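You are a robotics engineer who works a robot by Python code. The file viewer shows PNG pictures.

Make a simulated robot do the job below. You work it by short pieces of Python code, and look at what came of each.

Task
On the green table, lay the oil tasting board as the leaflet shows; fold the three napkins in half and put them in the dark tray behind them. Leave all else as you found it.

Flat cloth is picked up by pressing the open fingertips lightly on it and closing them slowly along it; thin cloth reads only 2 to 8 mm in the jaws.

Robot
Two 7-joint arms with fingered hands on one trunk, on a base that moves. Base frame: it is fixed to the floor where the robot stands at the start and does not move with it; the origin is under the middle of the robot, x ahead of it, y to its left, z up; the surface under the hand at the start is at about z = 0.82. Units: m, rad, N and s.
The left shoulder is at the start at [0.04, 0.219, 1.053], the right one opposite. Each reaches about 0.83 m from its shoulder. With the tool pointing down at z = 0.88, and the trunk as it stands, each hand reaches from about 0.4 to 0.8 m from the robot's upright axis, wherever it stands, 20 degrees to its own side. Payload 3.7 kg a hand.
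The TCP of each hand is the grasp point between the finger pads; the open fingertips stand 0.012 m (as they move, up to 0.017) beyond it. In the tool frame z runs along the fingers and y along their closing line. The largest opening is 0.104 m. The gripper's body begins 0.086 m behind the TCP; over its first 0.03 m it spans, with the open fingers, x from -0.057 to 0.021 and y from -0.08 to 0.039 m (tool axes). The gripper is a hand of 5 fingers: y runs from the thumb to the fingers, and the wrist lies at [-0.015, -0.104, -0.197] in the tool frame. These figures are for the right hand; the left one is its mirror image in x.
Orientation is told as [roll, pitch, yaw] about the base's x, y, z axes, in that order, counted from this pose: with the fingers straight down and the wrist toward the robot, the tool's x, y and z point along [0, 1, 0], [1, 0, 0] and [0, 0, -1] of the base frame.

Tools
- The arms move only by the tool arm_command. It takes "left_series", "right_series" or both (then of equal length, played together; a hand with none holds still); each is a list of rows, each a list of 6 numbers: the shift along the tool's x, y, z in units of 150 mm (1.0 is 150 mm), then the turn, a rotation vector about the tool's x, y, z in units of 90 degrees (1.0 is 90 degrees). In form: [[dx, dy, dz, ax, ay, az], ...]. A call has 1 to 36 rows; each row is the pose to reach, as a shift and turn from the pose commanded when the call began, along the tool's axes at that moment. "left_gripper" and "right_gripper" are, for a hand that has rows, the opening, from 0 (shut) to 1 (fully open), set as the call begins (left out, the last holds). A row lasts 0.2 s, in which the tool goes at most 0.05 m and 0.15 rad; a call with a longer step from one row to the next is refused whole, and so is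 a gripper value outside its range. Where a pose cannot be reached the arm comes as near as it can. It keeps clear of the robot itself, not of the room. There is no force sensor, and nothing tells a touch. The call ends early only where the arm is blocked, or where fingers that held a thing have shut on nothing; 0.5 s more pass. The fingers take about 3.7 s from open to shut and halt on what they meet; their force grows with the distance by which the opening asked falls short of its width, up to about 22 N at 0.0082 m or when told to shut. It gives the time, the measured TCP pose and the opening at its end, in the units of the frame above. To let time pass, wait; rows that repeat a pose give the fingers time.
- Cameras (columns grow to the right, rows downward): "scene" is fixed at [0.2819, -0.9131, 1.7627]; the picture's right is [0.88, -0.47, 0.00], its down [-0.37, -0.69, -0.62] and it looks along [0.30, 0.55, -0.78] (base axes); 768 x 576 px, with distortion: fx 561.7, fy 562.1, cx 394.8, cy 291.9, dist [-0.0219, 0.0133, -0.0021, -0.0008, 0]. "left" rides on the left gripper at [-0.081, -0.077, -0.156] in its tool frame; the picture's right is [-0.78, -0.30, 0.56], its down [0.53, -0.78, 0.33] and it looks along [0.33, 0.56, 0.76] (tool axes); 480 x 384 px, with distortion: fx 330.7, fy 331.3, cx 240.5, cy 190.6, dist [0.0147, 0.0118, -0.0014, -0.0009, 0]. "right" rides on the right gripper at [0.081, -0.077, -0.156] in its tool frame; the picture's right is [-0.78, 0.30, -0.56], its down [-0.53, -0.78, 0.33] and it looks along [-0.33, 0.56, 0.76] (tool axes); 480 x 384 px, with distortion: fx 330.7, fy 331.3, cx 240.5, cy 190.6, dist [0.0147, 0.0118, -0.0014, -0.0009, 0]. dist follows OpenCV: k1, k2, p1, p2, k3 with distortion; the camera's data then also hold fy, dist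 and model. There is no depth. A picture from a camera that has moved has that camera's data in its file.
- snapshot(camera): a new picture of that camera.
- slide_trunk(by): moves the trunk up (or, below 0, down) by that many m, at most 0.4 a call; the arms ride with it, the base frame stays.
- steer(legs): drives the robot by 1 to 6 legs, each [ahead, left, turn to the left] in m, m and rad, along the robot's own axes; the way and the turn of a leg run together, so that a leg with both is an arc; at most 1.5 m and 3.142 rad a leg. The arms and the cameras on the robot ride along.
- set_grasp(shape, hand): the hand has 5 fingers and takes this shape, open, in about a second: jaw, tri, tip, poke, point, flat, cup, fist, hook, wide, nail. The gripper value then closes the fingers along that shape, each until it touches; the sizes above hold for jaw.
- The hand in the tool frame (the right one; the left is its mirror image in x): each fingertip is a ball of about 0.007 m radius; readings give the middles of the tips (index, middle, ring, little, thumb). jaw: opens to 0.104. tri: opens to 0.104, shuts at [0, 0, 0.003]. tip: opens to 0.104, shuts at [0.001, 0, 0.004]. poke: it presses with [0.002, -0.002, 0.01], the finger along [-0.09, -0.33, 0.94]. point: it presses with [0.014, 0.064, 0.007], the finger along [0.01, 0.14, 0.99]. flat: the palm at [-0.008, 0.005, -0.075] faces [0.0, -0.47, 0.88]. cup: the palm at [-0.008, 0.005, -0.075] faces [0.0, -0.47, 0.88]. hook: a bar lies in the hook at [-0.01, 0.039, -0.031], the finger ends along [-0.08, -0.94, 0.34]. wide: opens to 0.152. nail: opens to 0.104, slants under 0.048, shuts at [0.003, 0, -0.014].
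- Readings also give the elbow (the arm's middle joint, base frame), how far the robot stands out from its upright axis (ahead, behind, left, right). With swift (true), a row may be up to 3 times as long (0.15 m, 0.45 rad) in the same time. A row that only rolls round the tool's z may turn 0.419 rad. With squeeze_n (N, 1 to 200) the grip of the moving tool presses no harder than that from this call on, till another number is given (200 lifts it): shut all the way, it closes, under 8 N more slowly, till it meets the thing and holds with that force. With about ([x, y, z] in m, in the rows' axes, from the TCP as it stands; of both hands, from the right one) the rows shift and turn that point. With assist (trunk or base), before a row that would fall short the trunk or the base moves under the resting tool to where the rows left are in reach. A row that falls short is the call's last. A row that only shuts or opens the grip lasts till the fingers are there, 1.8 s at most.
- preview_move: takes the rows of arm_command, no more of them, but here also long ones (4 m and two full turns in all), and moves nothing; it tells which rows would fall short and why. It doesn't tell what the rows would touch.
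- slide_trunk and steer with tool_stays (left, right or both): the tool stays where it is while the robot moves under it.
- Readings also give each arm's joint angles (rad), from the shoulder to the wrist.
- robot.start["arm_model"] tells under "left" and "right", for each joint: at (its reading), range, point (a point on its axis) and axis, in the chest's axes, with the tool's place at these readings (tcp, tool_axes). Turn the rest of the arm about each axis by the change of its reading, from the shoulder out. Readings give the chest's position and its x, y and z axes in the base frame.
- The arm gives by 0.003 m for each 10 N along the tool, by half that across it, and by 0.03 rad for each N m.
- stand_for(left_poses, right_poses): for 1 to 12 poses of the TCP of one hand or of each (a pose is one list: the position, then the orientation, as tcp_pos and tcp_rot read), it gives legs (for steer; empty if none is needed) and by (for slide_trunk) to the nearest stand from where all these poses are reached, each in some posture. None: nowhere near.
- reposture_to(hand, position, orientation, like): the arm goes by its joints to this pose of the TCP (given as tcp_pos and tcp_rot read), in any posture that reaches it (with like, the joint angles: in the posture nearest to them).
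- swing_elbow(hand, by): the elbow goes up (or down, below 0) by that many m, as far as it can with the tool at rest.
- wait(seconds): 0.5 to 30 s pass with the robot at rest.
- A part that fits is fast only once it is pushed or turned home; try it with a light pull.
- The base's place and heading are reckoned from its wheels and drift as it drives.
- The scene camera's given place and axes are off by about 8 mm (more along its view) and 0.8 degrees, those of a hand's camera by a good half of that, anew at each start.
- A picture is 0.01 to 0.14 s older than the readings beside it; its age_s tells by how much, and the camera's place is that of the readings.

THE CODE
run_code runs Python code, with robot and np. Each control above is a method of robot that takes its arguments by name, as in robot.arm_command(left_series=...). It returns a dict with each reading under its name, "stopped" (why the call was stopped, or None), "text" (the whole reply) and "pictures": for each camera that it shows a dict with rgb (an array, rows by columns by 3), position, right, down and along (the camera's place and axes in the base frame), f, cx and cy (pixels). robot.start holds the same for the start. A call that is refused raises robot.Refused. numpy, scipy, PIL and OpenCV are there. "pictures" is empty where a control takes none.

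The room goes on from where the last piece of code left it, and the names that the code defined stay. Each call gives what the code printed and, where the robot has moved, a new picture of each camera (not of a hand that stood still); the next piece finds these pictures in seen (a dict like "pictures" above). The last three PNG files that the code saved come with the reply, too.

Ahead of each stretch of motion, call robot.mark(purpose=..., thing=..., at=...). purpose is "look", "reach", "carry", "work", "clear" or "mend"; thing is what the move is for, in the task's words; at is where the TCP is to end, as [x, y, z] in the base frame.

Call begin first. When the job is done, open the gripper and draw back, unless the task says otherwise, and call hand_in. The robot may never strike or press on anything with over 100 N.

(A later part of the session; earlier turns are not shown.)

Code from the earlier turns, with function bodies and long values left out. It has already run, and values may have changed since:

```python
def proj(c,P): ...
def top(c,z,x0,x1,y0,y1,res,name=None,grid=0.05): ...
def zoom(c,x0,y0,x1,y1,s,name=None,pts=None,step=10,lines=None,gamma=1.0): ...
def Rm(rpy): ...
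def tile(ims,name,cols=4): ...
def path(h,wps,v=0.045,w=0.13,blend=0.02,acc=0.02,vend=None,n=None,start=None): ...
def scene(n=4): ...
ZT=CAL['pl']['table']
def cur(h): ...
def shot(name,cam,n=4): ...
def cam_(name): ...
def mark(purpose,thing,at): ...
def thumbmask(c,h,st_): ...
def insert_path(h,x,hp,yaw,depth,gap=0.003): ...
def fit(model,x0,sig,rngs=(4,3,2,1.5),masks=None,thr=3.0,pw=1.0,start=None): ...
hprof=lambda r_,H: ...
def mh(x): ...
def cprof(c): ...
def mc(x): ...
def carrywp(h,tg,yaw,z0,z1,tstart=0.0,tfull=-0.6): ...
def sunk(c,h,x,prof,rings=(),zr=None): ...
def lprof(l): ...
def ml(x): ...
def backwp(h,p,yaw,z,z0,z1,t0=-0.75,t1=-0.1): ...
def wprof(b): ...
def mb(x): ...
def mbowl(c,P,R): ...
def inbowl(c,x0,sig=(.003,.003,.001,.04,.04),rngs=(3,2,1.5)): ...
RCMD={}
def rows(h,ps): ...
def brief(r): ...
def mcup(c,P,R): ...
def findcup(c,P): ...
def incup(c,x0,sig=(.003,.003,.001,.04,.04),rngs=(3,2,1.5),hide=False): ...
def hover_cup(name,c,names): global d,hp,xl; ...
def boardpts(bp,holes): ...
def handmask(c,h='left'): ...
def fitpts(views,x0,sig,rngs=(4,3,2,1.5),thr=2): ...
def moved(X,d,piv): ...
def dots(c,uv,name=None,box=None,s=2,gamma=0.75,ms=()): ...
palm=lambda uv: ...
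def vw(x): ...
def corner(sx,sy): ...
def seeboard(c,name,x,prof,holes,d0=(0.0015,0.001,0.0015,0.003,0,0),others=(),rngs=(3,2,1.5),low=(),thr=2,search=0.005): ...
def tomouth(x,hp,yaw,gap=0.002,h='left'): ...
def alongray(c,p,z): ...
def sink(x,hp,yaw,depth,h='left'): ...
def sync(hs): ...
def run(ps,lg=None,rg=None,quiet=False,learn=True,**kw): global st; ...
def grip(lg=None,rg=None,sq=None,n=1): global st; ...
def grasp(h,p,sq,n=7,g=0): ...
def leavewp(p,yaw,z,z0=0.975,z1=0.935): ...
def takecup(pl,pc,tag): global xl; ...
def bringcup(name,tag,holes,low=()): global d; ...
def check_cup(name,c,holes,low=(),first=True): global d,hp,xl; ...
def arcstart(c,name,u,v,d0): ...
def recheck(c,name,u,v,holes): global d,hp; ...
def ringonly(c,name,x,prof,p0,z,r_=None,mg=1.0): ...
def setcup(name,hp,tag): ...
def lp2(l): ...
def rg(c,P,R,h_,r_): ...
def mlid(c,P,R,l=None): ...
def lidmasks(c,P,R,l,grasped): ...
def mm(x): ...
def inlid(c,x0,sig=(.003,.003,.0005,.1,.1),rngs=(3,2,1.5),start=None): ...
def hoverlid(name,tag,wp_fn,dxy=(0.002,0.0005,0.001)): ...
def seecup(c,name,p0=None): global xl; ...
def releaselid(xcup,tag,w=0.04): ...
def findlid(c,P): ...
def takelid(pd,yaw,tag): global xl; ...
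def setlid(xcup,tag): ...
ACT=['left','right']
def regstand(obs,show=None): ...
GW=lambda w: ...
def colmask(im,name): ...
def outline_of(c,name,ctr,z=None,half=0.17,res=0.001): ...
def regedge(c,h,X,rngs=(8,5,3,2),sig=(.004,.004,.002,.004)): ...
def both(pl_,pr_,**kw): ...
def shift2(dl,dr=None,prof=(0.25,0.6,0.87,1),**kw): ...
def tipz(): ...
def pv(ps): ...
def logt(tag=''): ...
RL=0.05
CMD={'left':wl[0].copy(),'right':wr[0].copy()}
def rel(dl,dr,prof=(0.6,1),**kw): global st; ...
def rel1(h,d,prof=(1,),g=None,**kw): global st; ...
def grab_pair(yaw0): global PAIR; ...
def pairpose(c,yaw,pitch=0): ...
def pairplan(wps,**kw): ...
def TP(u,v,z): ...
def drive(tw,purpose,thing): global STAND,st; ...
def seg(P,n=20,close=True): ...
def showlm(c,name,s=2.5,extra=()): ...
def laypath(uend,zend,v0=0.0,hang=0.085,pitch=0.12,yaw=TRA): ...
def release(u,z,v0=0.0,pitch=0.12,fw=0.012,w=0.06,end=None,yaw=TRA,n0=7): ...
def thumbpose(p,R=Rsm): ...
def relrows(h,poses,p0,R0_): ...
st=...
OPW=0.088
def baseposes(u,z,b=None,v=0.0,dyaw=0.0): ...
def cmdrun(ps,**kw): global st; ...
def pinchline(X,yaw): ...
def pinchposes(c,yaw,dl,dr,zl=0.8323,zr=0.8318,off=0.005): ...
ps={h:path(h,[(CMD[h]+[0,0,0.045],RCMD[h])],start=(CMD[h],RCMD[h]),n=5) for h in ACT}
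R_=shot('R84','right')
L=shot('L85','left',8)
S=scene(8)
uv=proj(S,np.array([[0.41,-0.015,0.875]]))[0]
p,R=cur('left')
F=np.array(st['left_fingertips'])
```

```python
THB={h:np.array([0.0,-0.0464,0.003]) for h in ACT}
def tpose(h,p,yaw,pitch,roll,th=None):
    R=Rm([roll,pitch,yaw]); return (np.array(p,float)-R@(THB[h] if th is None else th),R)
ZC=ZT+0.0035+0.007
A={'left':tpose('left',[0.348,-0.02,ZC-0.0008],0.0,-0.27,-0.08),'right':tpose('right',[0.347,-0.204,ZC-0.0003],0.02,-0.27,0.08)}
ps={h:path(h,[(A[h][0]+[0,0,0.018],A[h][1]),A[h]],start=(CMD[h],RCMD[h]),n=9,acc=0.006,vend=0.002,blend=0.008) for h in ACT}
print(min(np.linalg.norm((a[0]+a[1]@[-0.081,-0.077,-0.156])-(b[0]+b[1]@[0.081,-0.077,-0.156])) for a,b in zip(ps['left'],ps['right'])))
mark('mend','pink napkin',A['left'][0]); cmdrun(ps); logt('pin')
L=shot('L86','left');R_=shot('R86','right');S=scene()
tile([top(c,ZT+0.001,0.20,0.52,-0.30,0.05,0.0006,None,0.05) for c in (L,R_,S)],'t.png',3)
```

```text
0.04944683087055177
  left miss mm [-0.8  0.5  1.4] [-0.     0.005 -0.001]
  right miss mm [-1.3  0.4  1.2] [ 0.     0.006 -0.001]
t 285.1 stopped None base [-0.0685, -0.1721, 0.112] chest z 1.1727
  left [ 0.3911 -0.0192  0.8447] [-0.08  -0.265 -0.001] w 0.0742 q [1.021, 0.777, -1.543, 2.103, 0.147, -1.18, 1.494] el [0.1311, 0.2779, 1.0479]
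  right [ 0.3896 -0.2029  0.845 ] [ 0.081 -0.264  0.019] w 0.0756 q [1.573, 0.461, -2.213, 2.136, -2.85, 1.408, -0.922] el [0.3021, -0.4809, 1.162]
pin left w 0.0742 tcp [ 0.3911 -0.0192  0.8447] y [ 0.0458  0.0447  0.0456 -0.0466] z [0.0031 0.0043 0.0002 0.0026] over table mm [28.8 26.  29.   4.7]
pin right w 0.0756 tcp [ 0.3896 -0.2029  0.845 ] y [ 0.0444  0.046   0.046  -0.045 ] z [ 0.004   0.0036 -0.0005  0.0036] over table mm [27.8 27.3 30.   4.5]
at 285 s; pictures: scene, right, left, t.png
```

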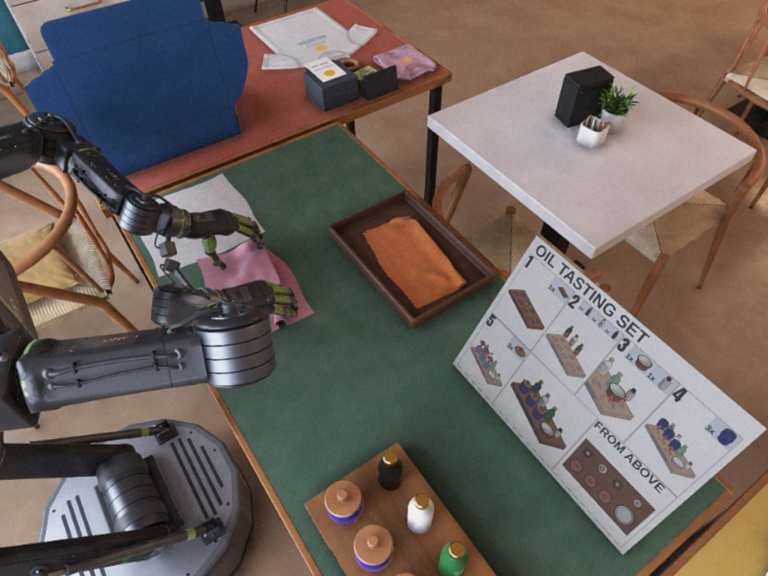

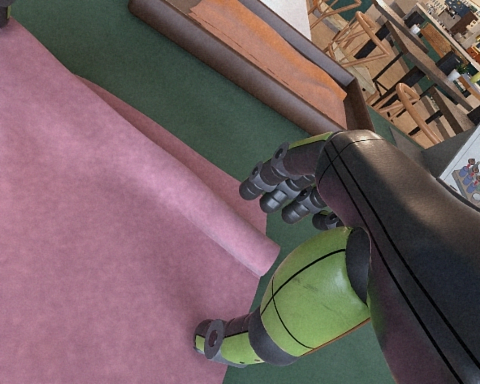

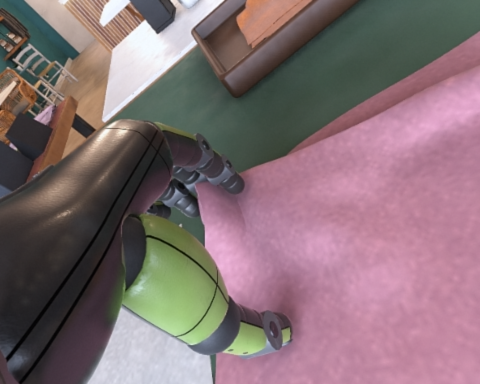

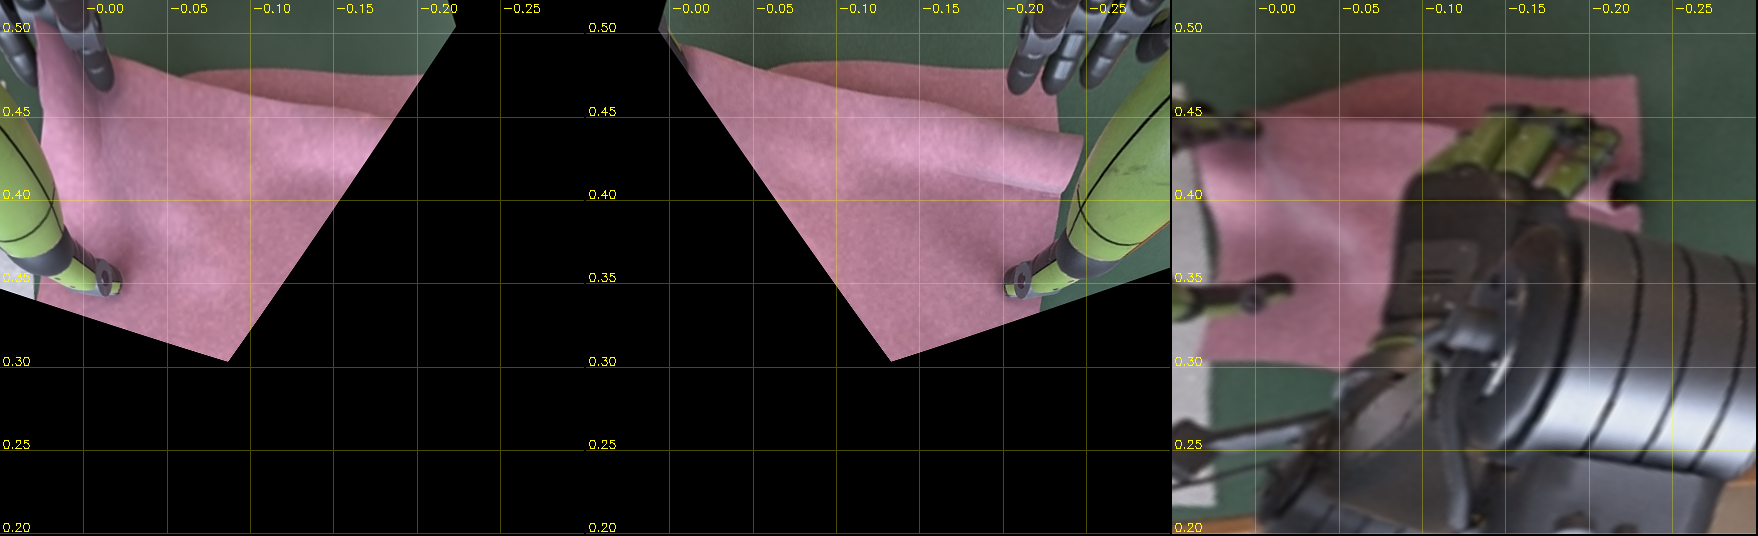

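```python
rel1('left',RCMD['left'][:,1]*0.0135,prof=(0.3,0.55,0.8,1,1),g=1.0); logt('open')
L=shot('L87','left');R_=shot('R87','right');S=scene()
tile([top(c,ZT+0.001,0.20,0.52,-0.30,0.05,0.0006,None,0.05) for c in (L,R_,S)],'t.png',3)
zoom(L,140,100,330,384,4,'l.png',step=20);
```

```text
t 286.7 stopped None {'left': [-1.2, 0.1, -1.0], 'right': [-0.4, 0.3, 1.3]}
open left w 0.0961 tcp [ 0.4037 -0.0197  0.8459] y [ 0.0594  0.0591  0.0592 -0.0588] z [0.0035 0.0039 0.0001 0.0017] over table mm [33.2 31.4 33.8  3.6]
open right w 0.076 tcp [ 0.3905 -0.203   0.8451] y [ 0.0444  0.046   0.046  -0.0463] z [ 0.004   0.0036 -0.0005  0.003 ] over table mm [27.8 27.3 30.   4.8]
at 289 s; pictures: scene, right, left, t.png, l.png
```

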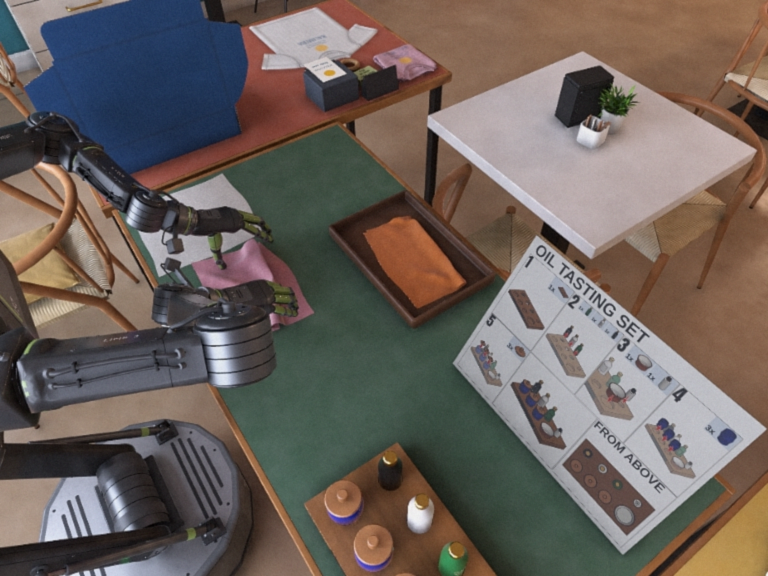

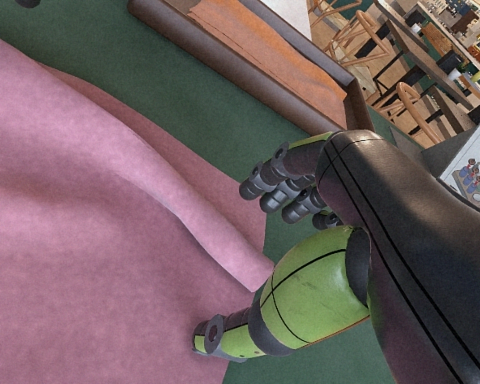

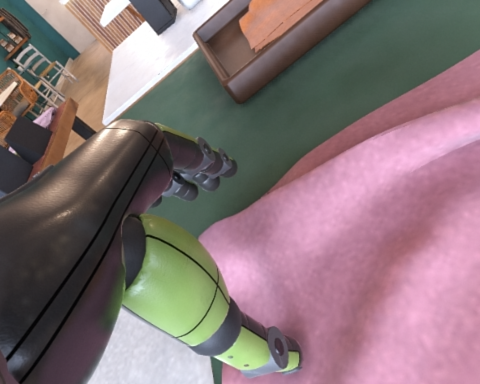

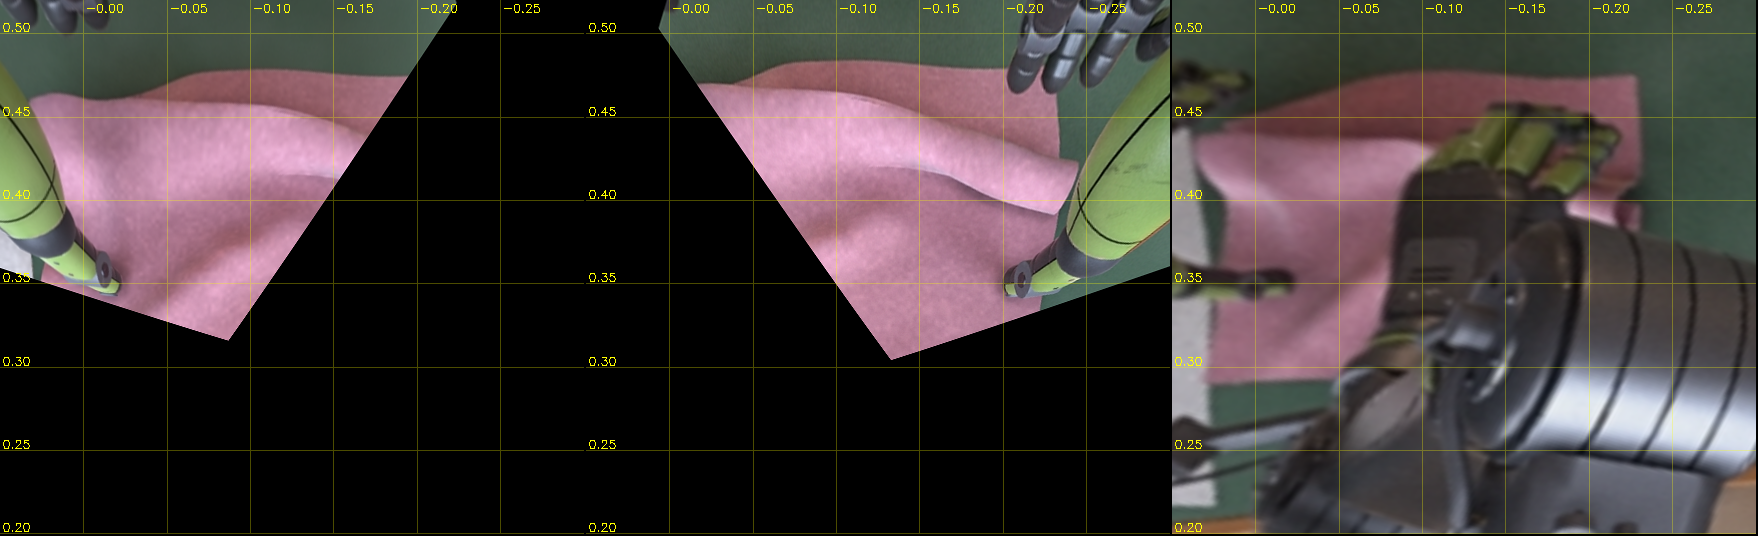

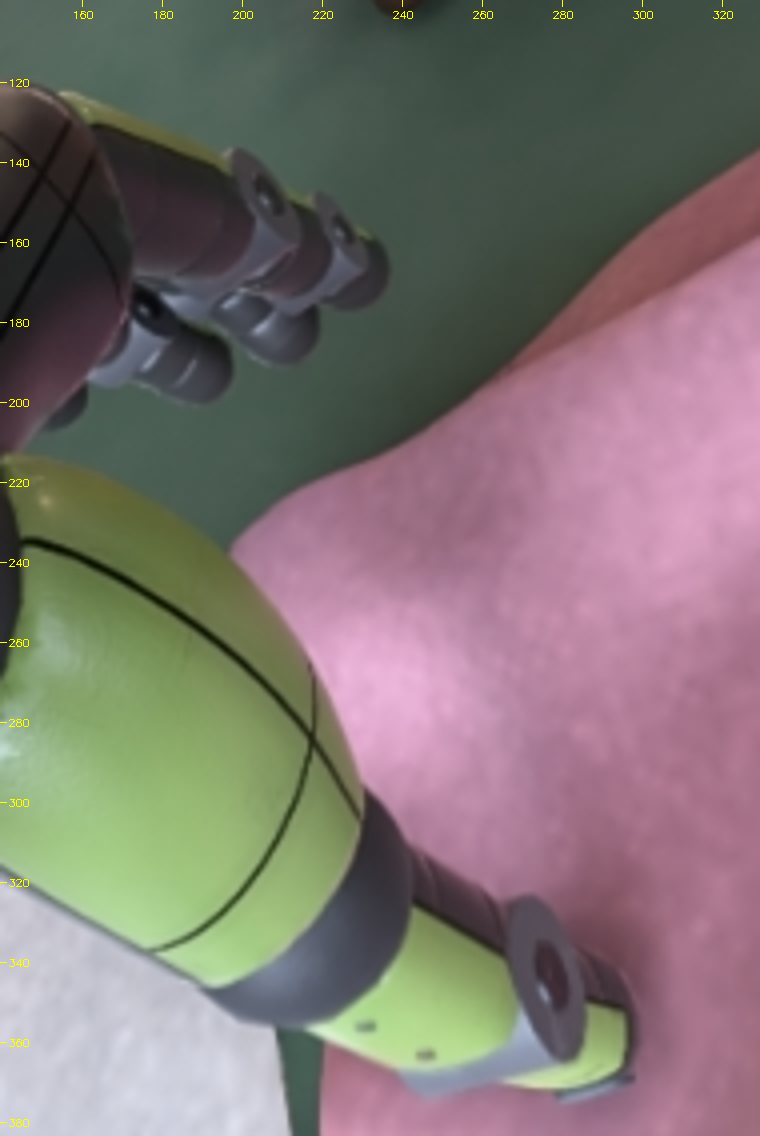

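```python
THC={'left':np.array([0.0,-0.0595,0.0022]),'right':np.array([0.0,-0.0463,0.003])}
t0={h:CMD[h]+RCMD[h]@THC[h] for h in ACT}; print(t0)
tl=t0['left'].copy(); tl[2]=ZC-0.0012; tr=t0['right'].copy(); tr[2]=ZC
def tdrag(h,t,d,yaw,roll,p0,p1,n=11):
    out=[]
    for s in (1-np.cos(np.linspace(0,np.pi,n+1)[1:]))/2:
        k=np.clip((s-0.55)/0.45,0,1); out.append(tpose(h,t+np.array(d)*s,yaw,p0+(p1-p0)*k,roll,THC[h]))
    return out
ps={'left':[tpose('left',tl,0.0,-0.27,-0.08,THC['left'])]+tdrag('left',tl,[-0.098,-0.008,0],0.0,-0.08,-0.27,-0.10),
    'right':[tpose('right',tr,0.02,-0.27,0.08,THC['right'])]+tdrag('right',tr,[-0.076,-0.016,0],0.02,0.08,-0.27,-0.10)}
r=robot.preview_move(**{h+'_series':relrows(h,p,CMD[h],RCMD[h]) for h,p in ps.items()}); print(r['text'][:1500])
print(ps['left'][-1][0],ps['right'][-1][0])
```

```text
{'left': array([ 0.3482, -0.0199,  0.8289]), 'right': array([ 0.3471, -0.204 ,  0.8286])}
every row is in reach
left fingertips at the last pose, as now bent (base frame): [[0.372, -0.035, 0.838], [0.372, -0.018, 0.835], [0.371, -0.002, 0.838], [0.368, 0.016, 0.855], [0.258, -0.029, 0.827]]
right fingertips at the last pose, as now bent (base frame): [[0.365, -0.214, 0.835], [0.366, -0.231, 0.834], [0.367, -0.249, 0.837], [0.365, -0.265, 0.848], [0.275, -0.222, 0.827]]
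[ 0.3092 -0.0278  0.8358] [ 0.3169 -0.2193  0.8365]
at 291 s; pictures: scene, right
```

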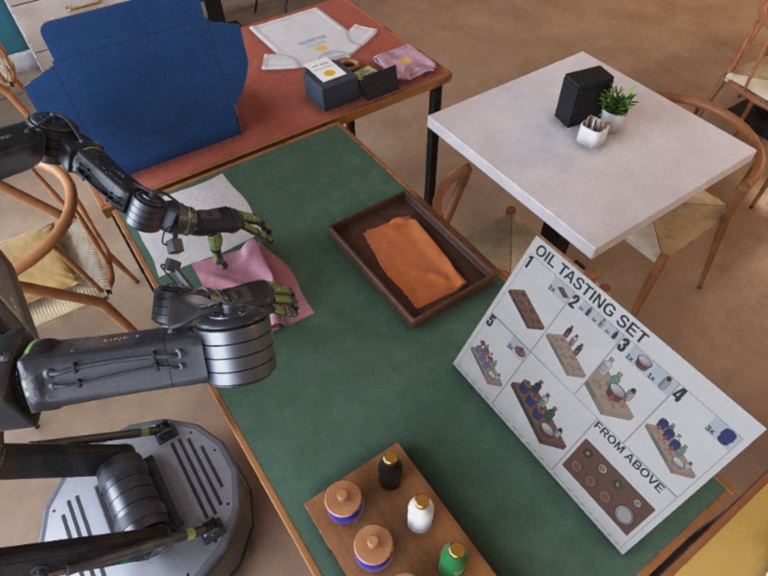

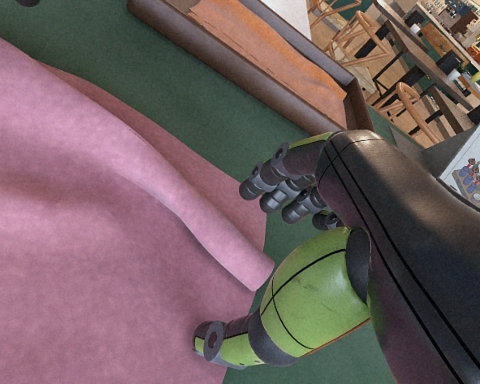

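```python
mark('mend','pink napkin',ps['left'][-1][0]); cmdrun(ps); logt('flat')
L=shot('L88','left');R_=shot('R88','right');S=scene()
tile([top(c,ZT+0.001,0.17,0.52,-0.30,0.05,0.0006,None,0.05) for c in (L,R_,S)],'t.png',3)
```

```text
left miss mm [0.5 1.  0.9] [-0.005  0.001  0.006]
  right miss mm [0.7 0.3 0.1] [ 0.003 -0.001 -0.007]
t 294.1 stopped None base [-0.0685, -0.1721, 0.112] chest z 1.1723
  left [ 0.3096 -0.0268  0.8367] [-0.085 -0.099  0.006] w 0.09 q [0.984, 0.815, -1.56, 2.304, 0.253, -1.354, 1.517] el [0.119, 0.2859, 1.0439]
  right [ 0.3176 -0.219   0.8365] [ 0.083 -0.101  0.013] w 0.0745 q [1.648, 0.438, -2.307, 2.316, -2.724, 1.426, -0.787] el [0.3039, -0.4751, 1.182]
flat left w 0.09 tcp [ 0.3096 -0.0268  0.8367] y [ 0.0594  0.0591  0.0604 -0.0503] z [ 0.0035  0.0039 -0.0006  0.0029] over table mm [14.3 12.4 15.6  3.6]
flat right w 0.0745 tcp [ 0.3176 -0.219   0.8365] y [ 0.0444  0.046   0.046  -0.0432] z [ 0.004   0.0036 -0.0005  0.0016] over table mm [12.1 11.3 14.   5.3]
at 296 s; pictures: scene, right, left, t.png
```

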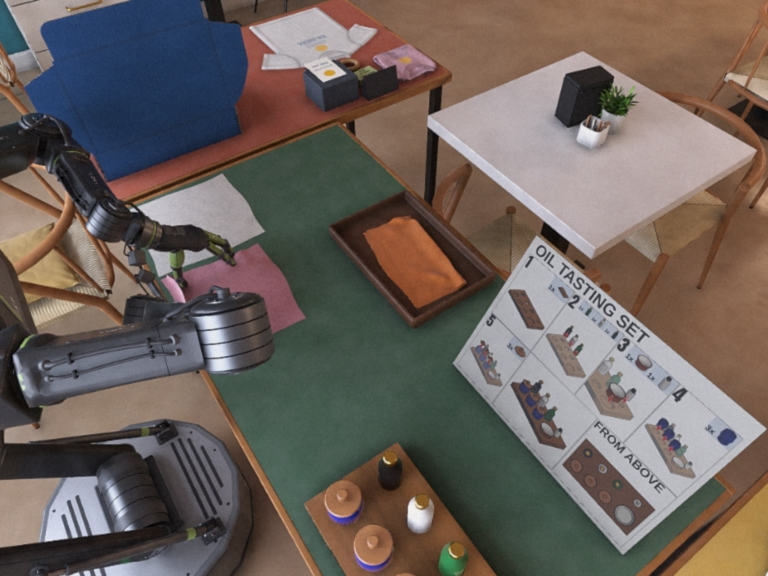

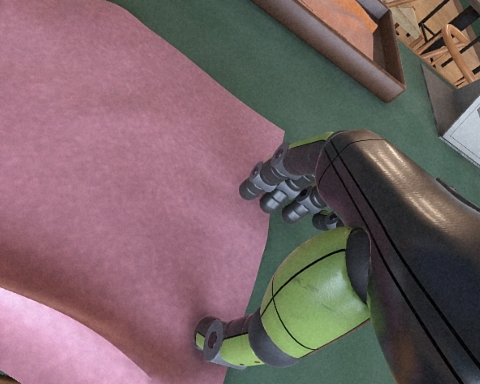

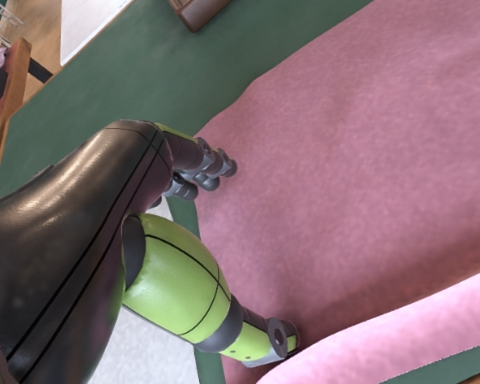

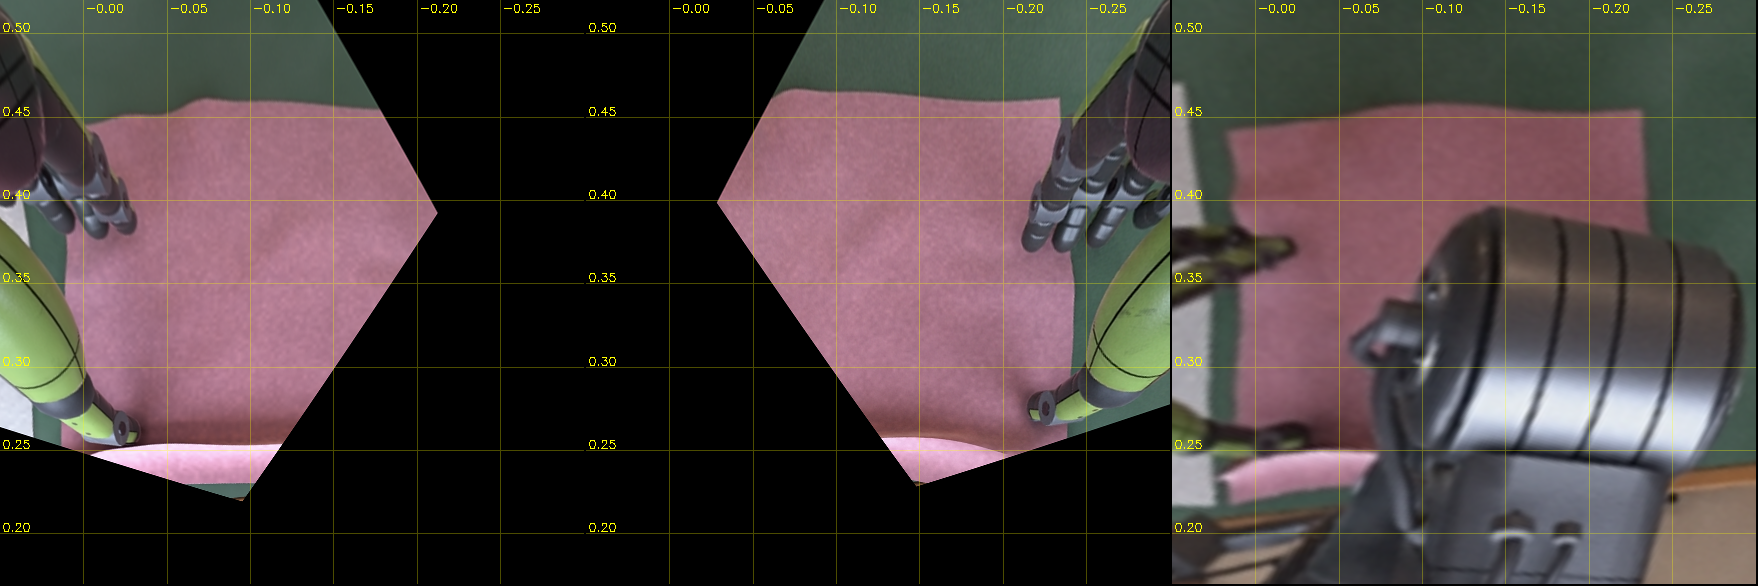

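```python
t0={h:CMD[h]+RCMD[h]@THC[h] for h in ACT}; t0['right'][2]-=0.0008; t0['left'][2]-=0.0002
def gather(h,t,d,yaw,r0,r1,p0,p1,th,n=10):
    out=[]
    for s in (1-np.cos(np.linspace(0,np.pi,n+1)[1:]))/2:
        k=np.clip(s/0.25,0,1); out.append(tpose(h,t+np.array(d)*s,yaw,p0+(p1-p0)*k,r0+(r1-r0)*k,th))
    return out
ps={'left':gather('left',t0['left'],[0.086,0.002,0],0.0,-0.08,-0.06,-0.10,-0.06,THC['left']),'right':gather('right',t0['right'],[0.081,0.002,0],0.02,0.08,0.06,-0.10,-0.06,THC['right'])}
mark('work','pink napkin',ps['left'][-1][0]); cmdrun(ps); logt('gathered')
L=shot('L89','left');R_=shot('R89','right');S=scene()
tile([top(c,ZT+0.001,0.17,0.52,-0.30,0.05,0.0006,None,0.05) for c in (L,R_,S)],'t.png',3)
```

```text
left miss mm [-1.8  0.6 -0.4] [-0.004  0.007  0.   ]
  right miss mm [-3.3  0.2  0.9] [0.    0.018 0.005]
t 299.0 stopped None base [-0.0685, -0.1721, 0.112] chest z 1.1725
  left [ 0.3937 -0.0253  0.8329] [-0.064 -0.053  0.   ] w 0.0936 q [1.098, 0.702, -1.52, 1.984, 0.473, -1.206, 1.358] el [0.1559, 0.263, 1.058]
  right [ 0.3948 -0.2171  0.8347] [ 0.061 -0.042  0.025] w 0.077 q [1.681, 0.494, -2.238, 2.051, -2.56, 1.147, -1.056] el [0.2979, -0.4909, 1.1921]
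gathered left w 0.0936 tcp [ 0.3937 -0.0253  0.8329] y [ 0.0594  0.0591  0.0592 -0.059 ] z [0.0035 0.0039 0.0001 0.0004] over table mm [7.6 6.1 8.8 4. ]
gathered right w 0.077 tcp [ 0.3948 -0.2171  0.8347] y [ 0.0444  0.046   0.046  -0.0473] z [ 0.004   0.0036 -0.0005  0.0024] over table mm [ 7.6  7.  10.1  4.9]
at 301 s; pictures: scene, right, left, t.png
```

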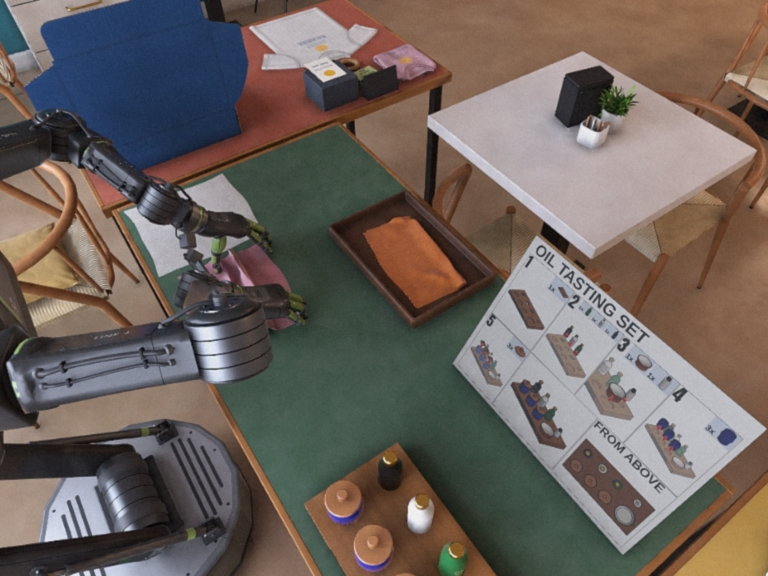

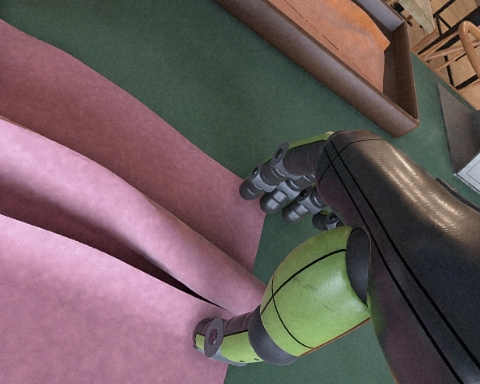

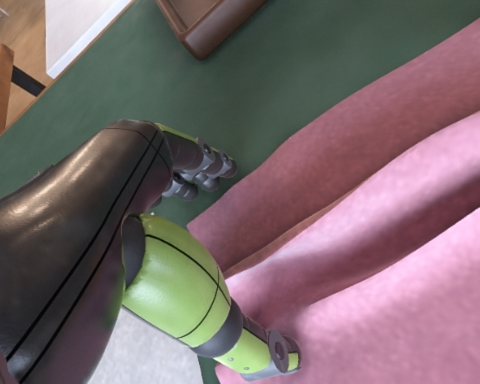

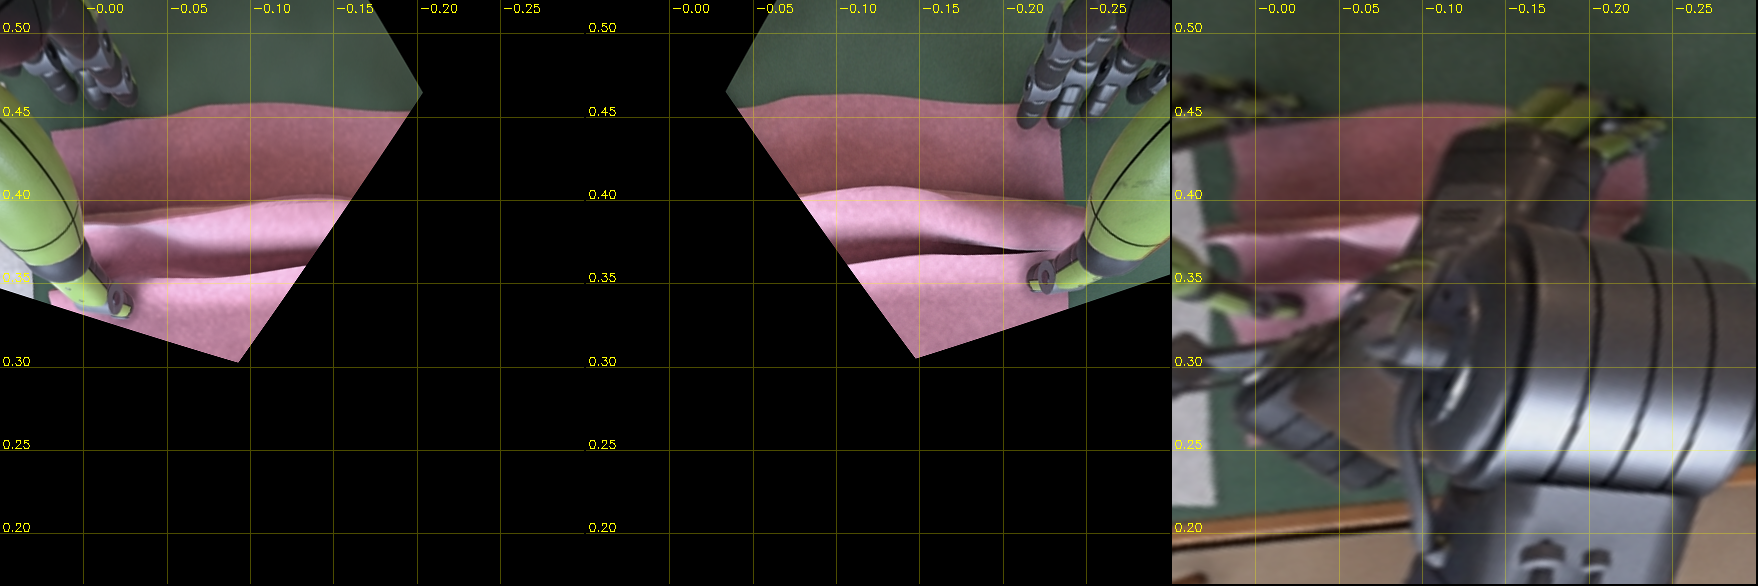

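```python
MID={'left':np.array([0.011,0.051,0.0042]),'right':np.array([-0.011,0.051,0.004])}
ZM=ZT+0.004+0.007-0.0008
A={'left':tpose('left',[0.429,-0.016,ZM],0.03,0.2,-0.05,MID['left']),'right':tpose('right',[0.439,-0.219,ZM],0.03,0.2,0.05,MID['right'])}
DD={'left':np.array([0.078,0.0,0]),'right':np.array([0.09,0.0,0])}
ps={}
for h in ACT:
    a=path(h,[(A[h][0]+[0.003,0,0.012],A[h][1]),A[h]],start=(CMD[h]+[0,0,0.004],RCMD[h]),n=7,acc=0.006,vend=0.002,blend=0.005)
    ps[h]=[(CMD[h]+[0,0,0.004],RCMD[h])]+a+[A[h]]+[(A[h][0]+DD[h]*s,A[h][1]) for s in (1-np.cos(np.linspace(0,np.pi,9)[1:]))/2]
print(min(np.linalg.norm((a[0]+a[1]@[-0.081,-0.077,-0.156])-(b[0]+b[1]@[0.081,-0.077,-0.156])) for a,b in zip(ps['left'],ps['right'])))
mark('mend','pink napkin',ps['left'][-1][0]); cmdrun(ps,left_gripper=GW(OPW),right_gripper=GW(OPW)); logt('flat')
L=shot('L90','left');R_=shot('R90','right');S=scene()
tile([top(c,ZT+0.001,0.22,0.58,-0.30,0.05,0.0006,None,0.05) for c in (L,R_,S)],'t.png',3)
```

```text
0.03565273859134958
  left miss mm [-2.2  0.6  1.1] [ 0.001 -0.003  0.001]
  right miss mm [-1.4  0.9  1.5] [ 0.001 -0.006 -0.001]
t 305.4 stopped None base [-0.0685, -0.1721, 0.112] chest z 1.1721
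  left [ 0.4561 -0.0276  0.8444] [-0.049  0.197  0.031] w 0.0886 q [1.23, 0.51, -1.452, 1.559, 0.915, -1.236, 1.051] el [0.205, 0.2149, 1.079]
  right [ 0.4782 -0.2088  0.8447] [0.051 0.194 0.03 ] w 0.0878 q [1.714, 0.415, -2.164, 1.576, -1.944, 0.88, -1.653] el [0.3051, -0.4661, 1.204]
flat left w 0.0886 tcp [ 0.4561 -0.0276  0.8444] y [ 0.0509  0.0535  0.0515 -0.0528] z [0.0038 0.0032 0.0001 0.0041] over table mm [ 5.7  4.9  7.6 25.4]
flat right w 0.0878 tcp [ 0.4782 -0.2088  0.8447] y [ 0.0512  0.053   0.0504 -0.052 ] z [ 0.0042  0.0023 -0.0005  0.0025] over table mm [ 5.6  6.3  8.7 26.9]
at 305 s; pictures: scene, right, left, t.png
```

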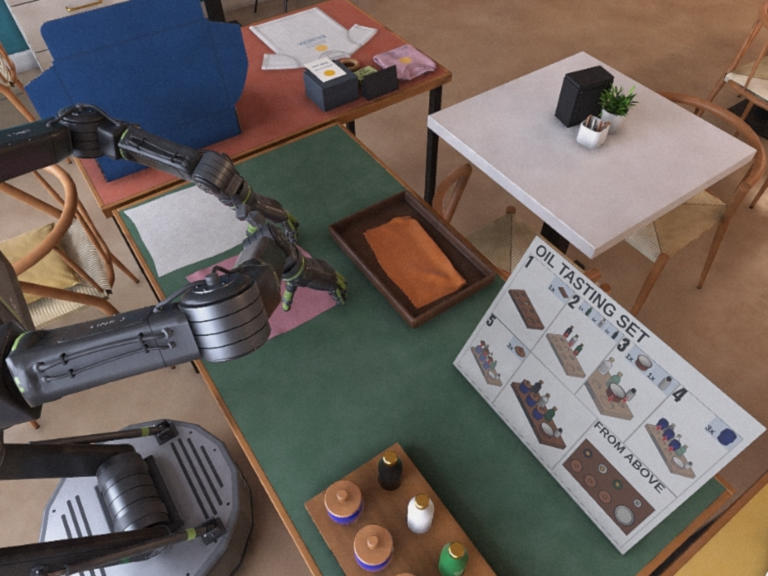

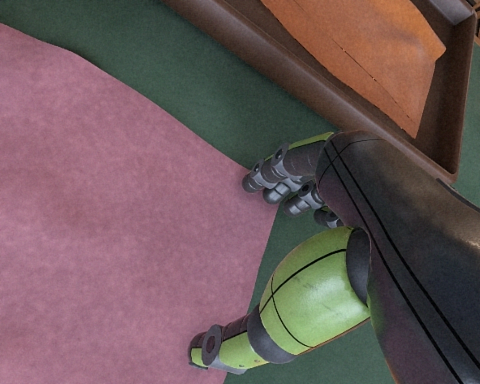

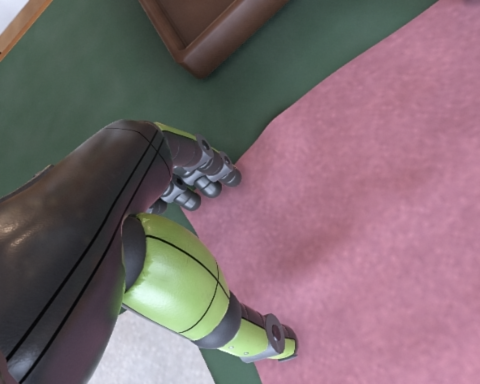

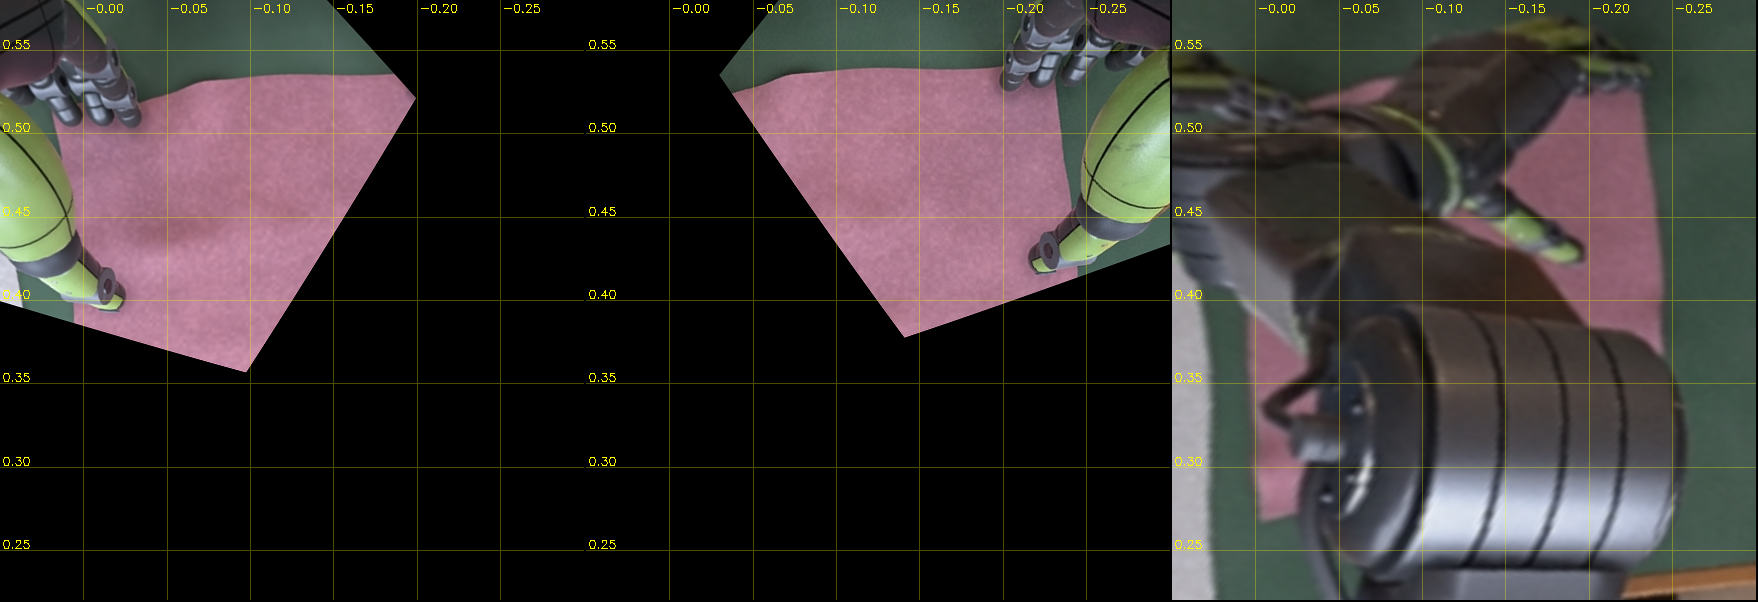

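```python
def camgap(ps): return min(np.linalg.norm((a[0]+a[1]@[-0.081,-0.077,-0.156])-(b[0]+b[1]@[0.081,-0.077,-0.156])) for a,b in zip(ps['left'],ps['right']))
HW0=0.0515; ZTH=ZT+0.0042+0.007-0.0018
def pp(h,xy,yaw,hw,pitch,zth):
    R=Rm([(-RL if h=='left' else RL),pitch,yaw]); th=R@np.array([0,-hw,0.003]); return (np.array([xy[0],xy[1],zth-th[2]]),R)
PXY={'left':np.array([0.3965,-0.021]),'right':np.array([0.416,-0.2195])}; PYAW=0.09
A={h:pp(h,PXY[h],PYAW,HW0,-0.024,ZTH) for h in ACT}
ps={h:path(h,[(CMD[h]+[-0.004,s*0.003,0.014],RCMD[h]),(A[h][0]+[0,0,0.016],A[h][1]),A[h]],start=(CMD[h],RCMD[h]),n=10,acc=0.008,vend=0.002,blend=0.006) for h,s in(('left',1),('right',-1))}
print(camgap(ps),camgap({h:p[-1:] for h,p in ps.items()}),A['left'][0],A['right'][0])
mark('reach','pink napkin',A['left'][0]); cmdrun(ps); logt('press')
L=shot('L91','left');R_=shot('R91','right');S=scene()
tile([top(c,ZT+0.001,0.22,0.58,-0.30,0.05,0.0006,None,0.05) for c in (L,R_,S)],'t.png',3)
```

```text
0.04141539597376331 0.053268650693191685 [ 0.3965 -0.021   0.832 ] [ 0.416  -0.2195  0.832 ]
  left miss mm [-1. -0.  1.] [-0.004  0.002  0.001]
  right miss mm [-0.2  0.2  1.6] [-0.001  0.001 -0.004]
t 307.7 stopped None base [-0.0685, -0.1721, 0.112] chest z 1.1708
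  left [ 0.3955 -0.021   0.833 ] [-0.053 -0.022  0.091] w 0.0882 q [1.121, 0.675, -1.524, 1.972, 0.503, -1.29, 1.424] el [0.1631, 0.257, 1.059]
  right [ 0.4158 -0.2193  0.8336] [ 0.049 -0.023  0.086] w 0.0871 q [1.695, 0.515, -2.232, 1.983, -2.52, 1.042, -1.183] el [0.296, -0.497, 1.1941]
press left w 0.0882 tcp [ 0.3955 -0.021   0.833 ] y [ 0.0509  0.0506  0.0515 -0.0521] z [0.0038 0.0042 0.0001 0.0029] over table mm [5.3 3.9 7.2 3.5]
press right w 0.0871 tcp [ 0.4158 -0.2193  0.8336] y [ 0.0512  0.0515  0.0504 -0.052 ] z [ 0.0042  0.0038 -0.0005  0.0025] over table mm [5.5 5.1 8.5 4.5]
at 308 s; pictures: scene, right, left, t.png
```

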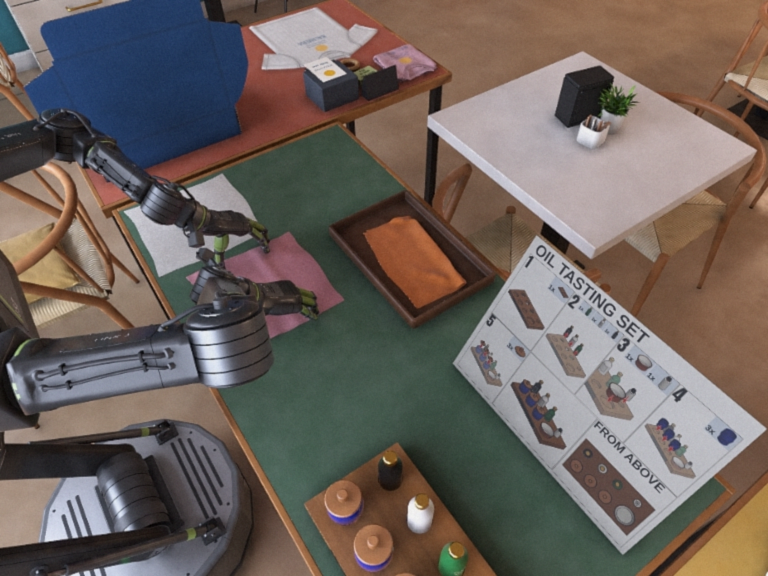

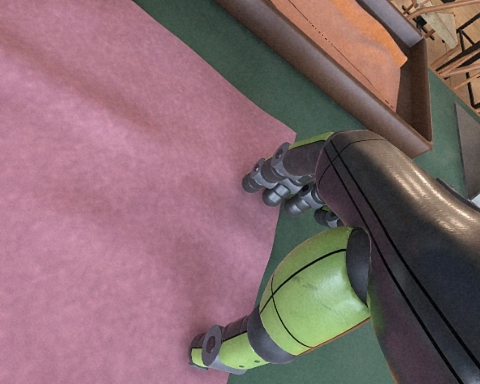

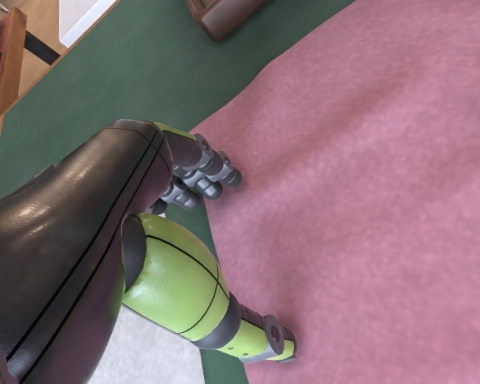

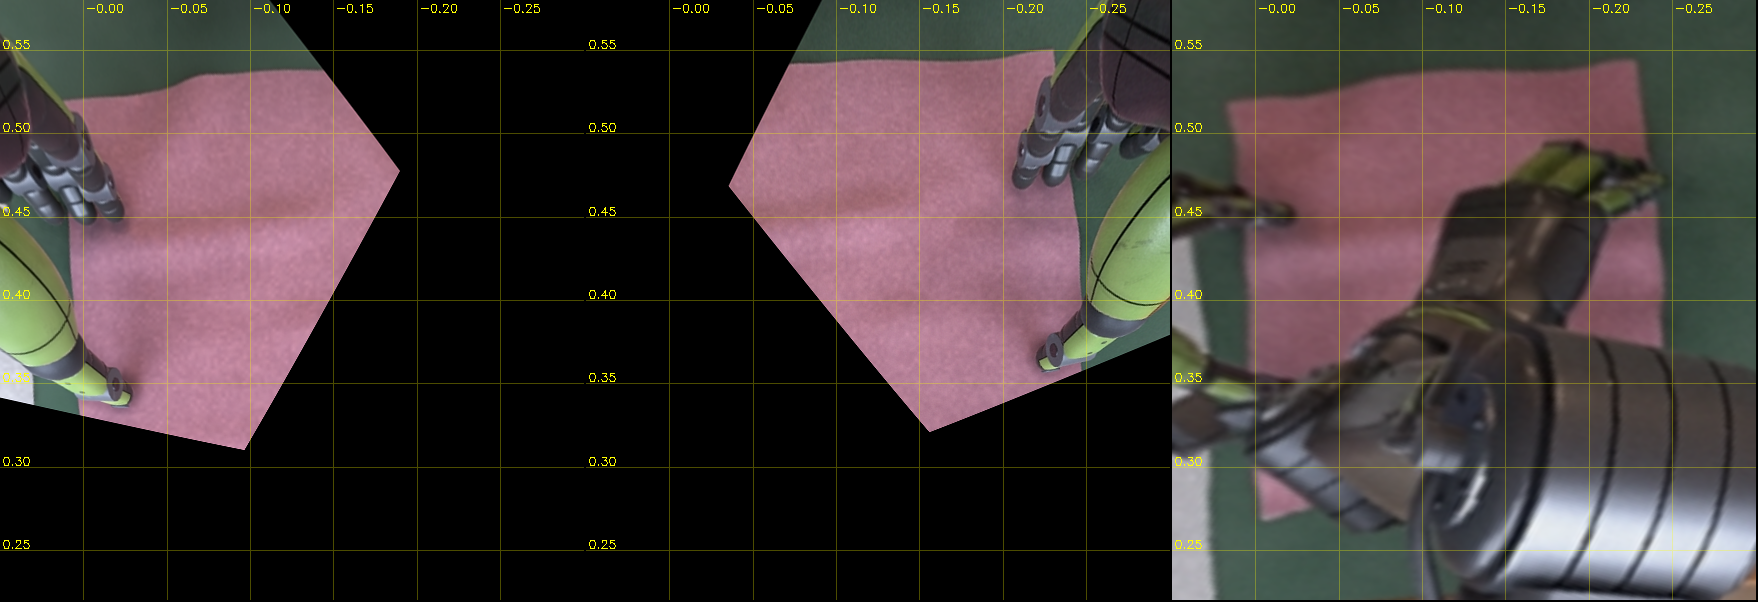

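```python
def closing(h,xy,yaw,zth,T=3.0,n=19):
    out=[]; u=np.array([np.cos(yaw),np.sin(yaw)])
    for k in range(1,n+1):
        s=min(1,k*0.2/T); hw=HW0-0.042*s; pitch=-min(0.05,0.0025/(2*hw))
        out.append(pp(h,xy+u*0.042*s,yaw,hw,pitch,zth+0.0004*s))
    return out
ps={'left':closing('left',PXY['left'],PYAW,ZTH-0.0004),'right':closing('right',PXY['right'],PYAW,ZTH)}
mark('work','pink napkin',ps['left'][-1][0]); cmdrun(ps,left_gripper=0.0,right_gripper=0.0,squeeze_n=14); logt('shut')
L=shot('L92','left',1);R_=shot('R92','right',1);S=scene()
tile([top(c,ZT+0.001,0.22,0.58,-0.30,0.05,0.0006,None,0.05) for c in (L,R_,S)],'t.png',3)
tile([zoom(L,160,150,360,330,4,step=20),zoom(R_,125,150,325,330,4,step=20)],'z.png',2)
```

```text
left miss mm [-4.8 -0.7  3.9] [-0.003  0.014 -0.003]
  right miss mm [-6.7  0.5  3.2] [0.002 0.021 0.003]
t 311.9 stopped None base [-0.0688, -0.1721, 0.112] chest z 1.1723
  left [ 0.4335 -0.0179  0.8351] [-0.052 -0.036  0.087] w 0.0126 q [1.15, 0.628, -1.513, 1.82, 0.543, -1.208, 1.351] el [0.1749, 0.245, 1.064]
  right [ 0.4512 -0.2152  0.8348] [ 0.054 -0.029  0.093] w 0.0403 q [1.688, 0.487, -2.225, 1.838, -2.466, 0.941, -1.267] el [0.299, -0.4881, 1.195]
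shut left w 0.0126 tcp [ 0.4335 -0.0179  0.8351] y [-0.0118  0.0012 -0.0012 -0.0401] z [-0.0013  0.0003 -0.0003  0.004 ] over table mm [10.9  8.9  8.6  4.3]
shut right w 0.0403 tcp [ 0.4512 -0.2152  0.8348] y [-0.0093  0.0064  0.0007 -0.046 ] z [-0.0002  0.0019  0.0008  0.0047] over table mm [9.6 7.1 7.2 3.4]
at 313 s; pictures: scene, right, left, t.png, z.png
```

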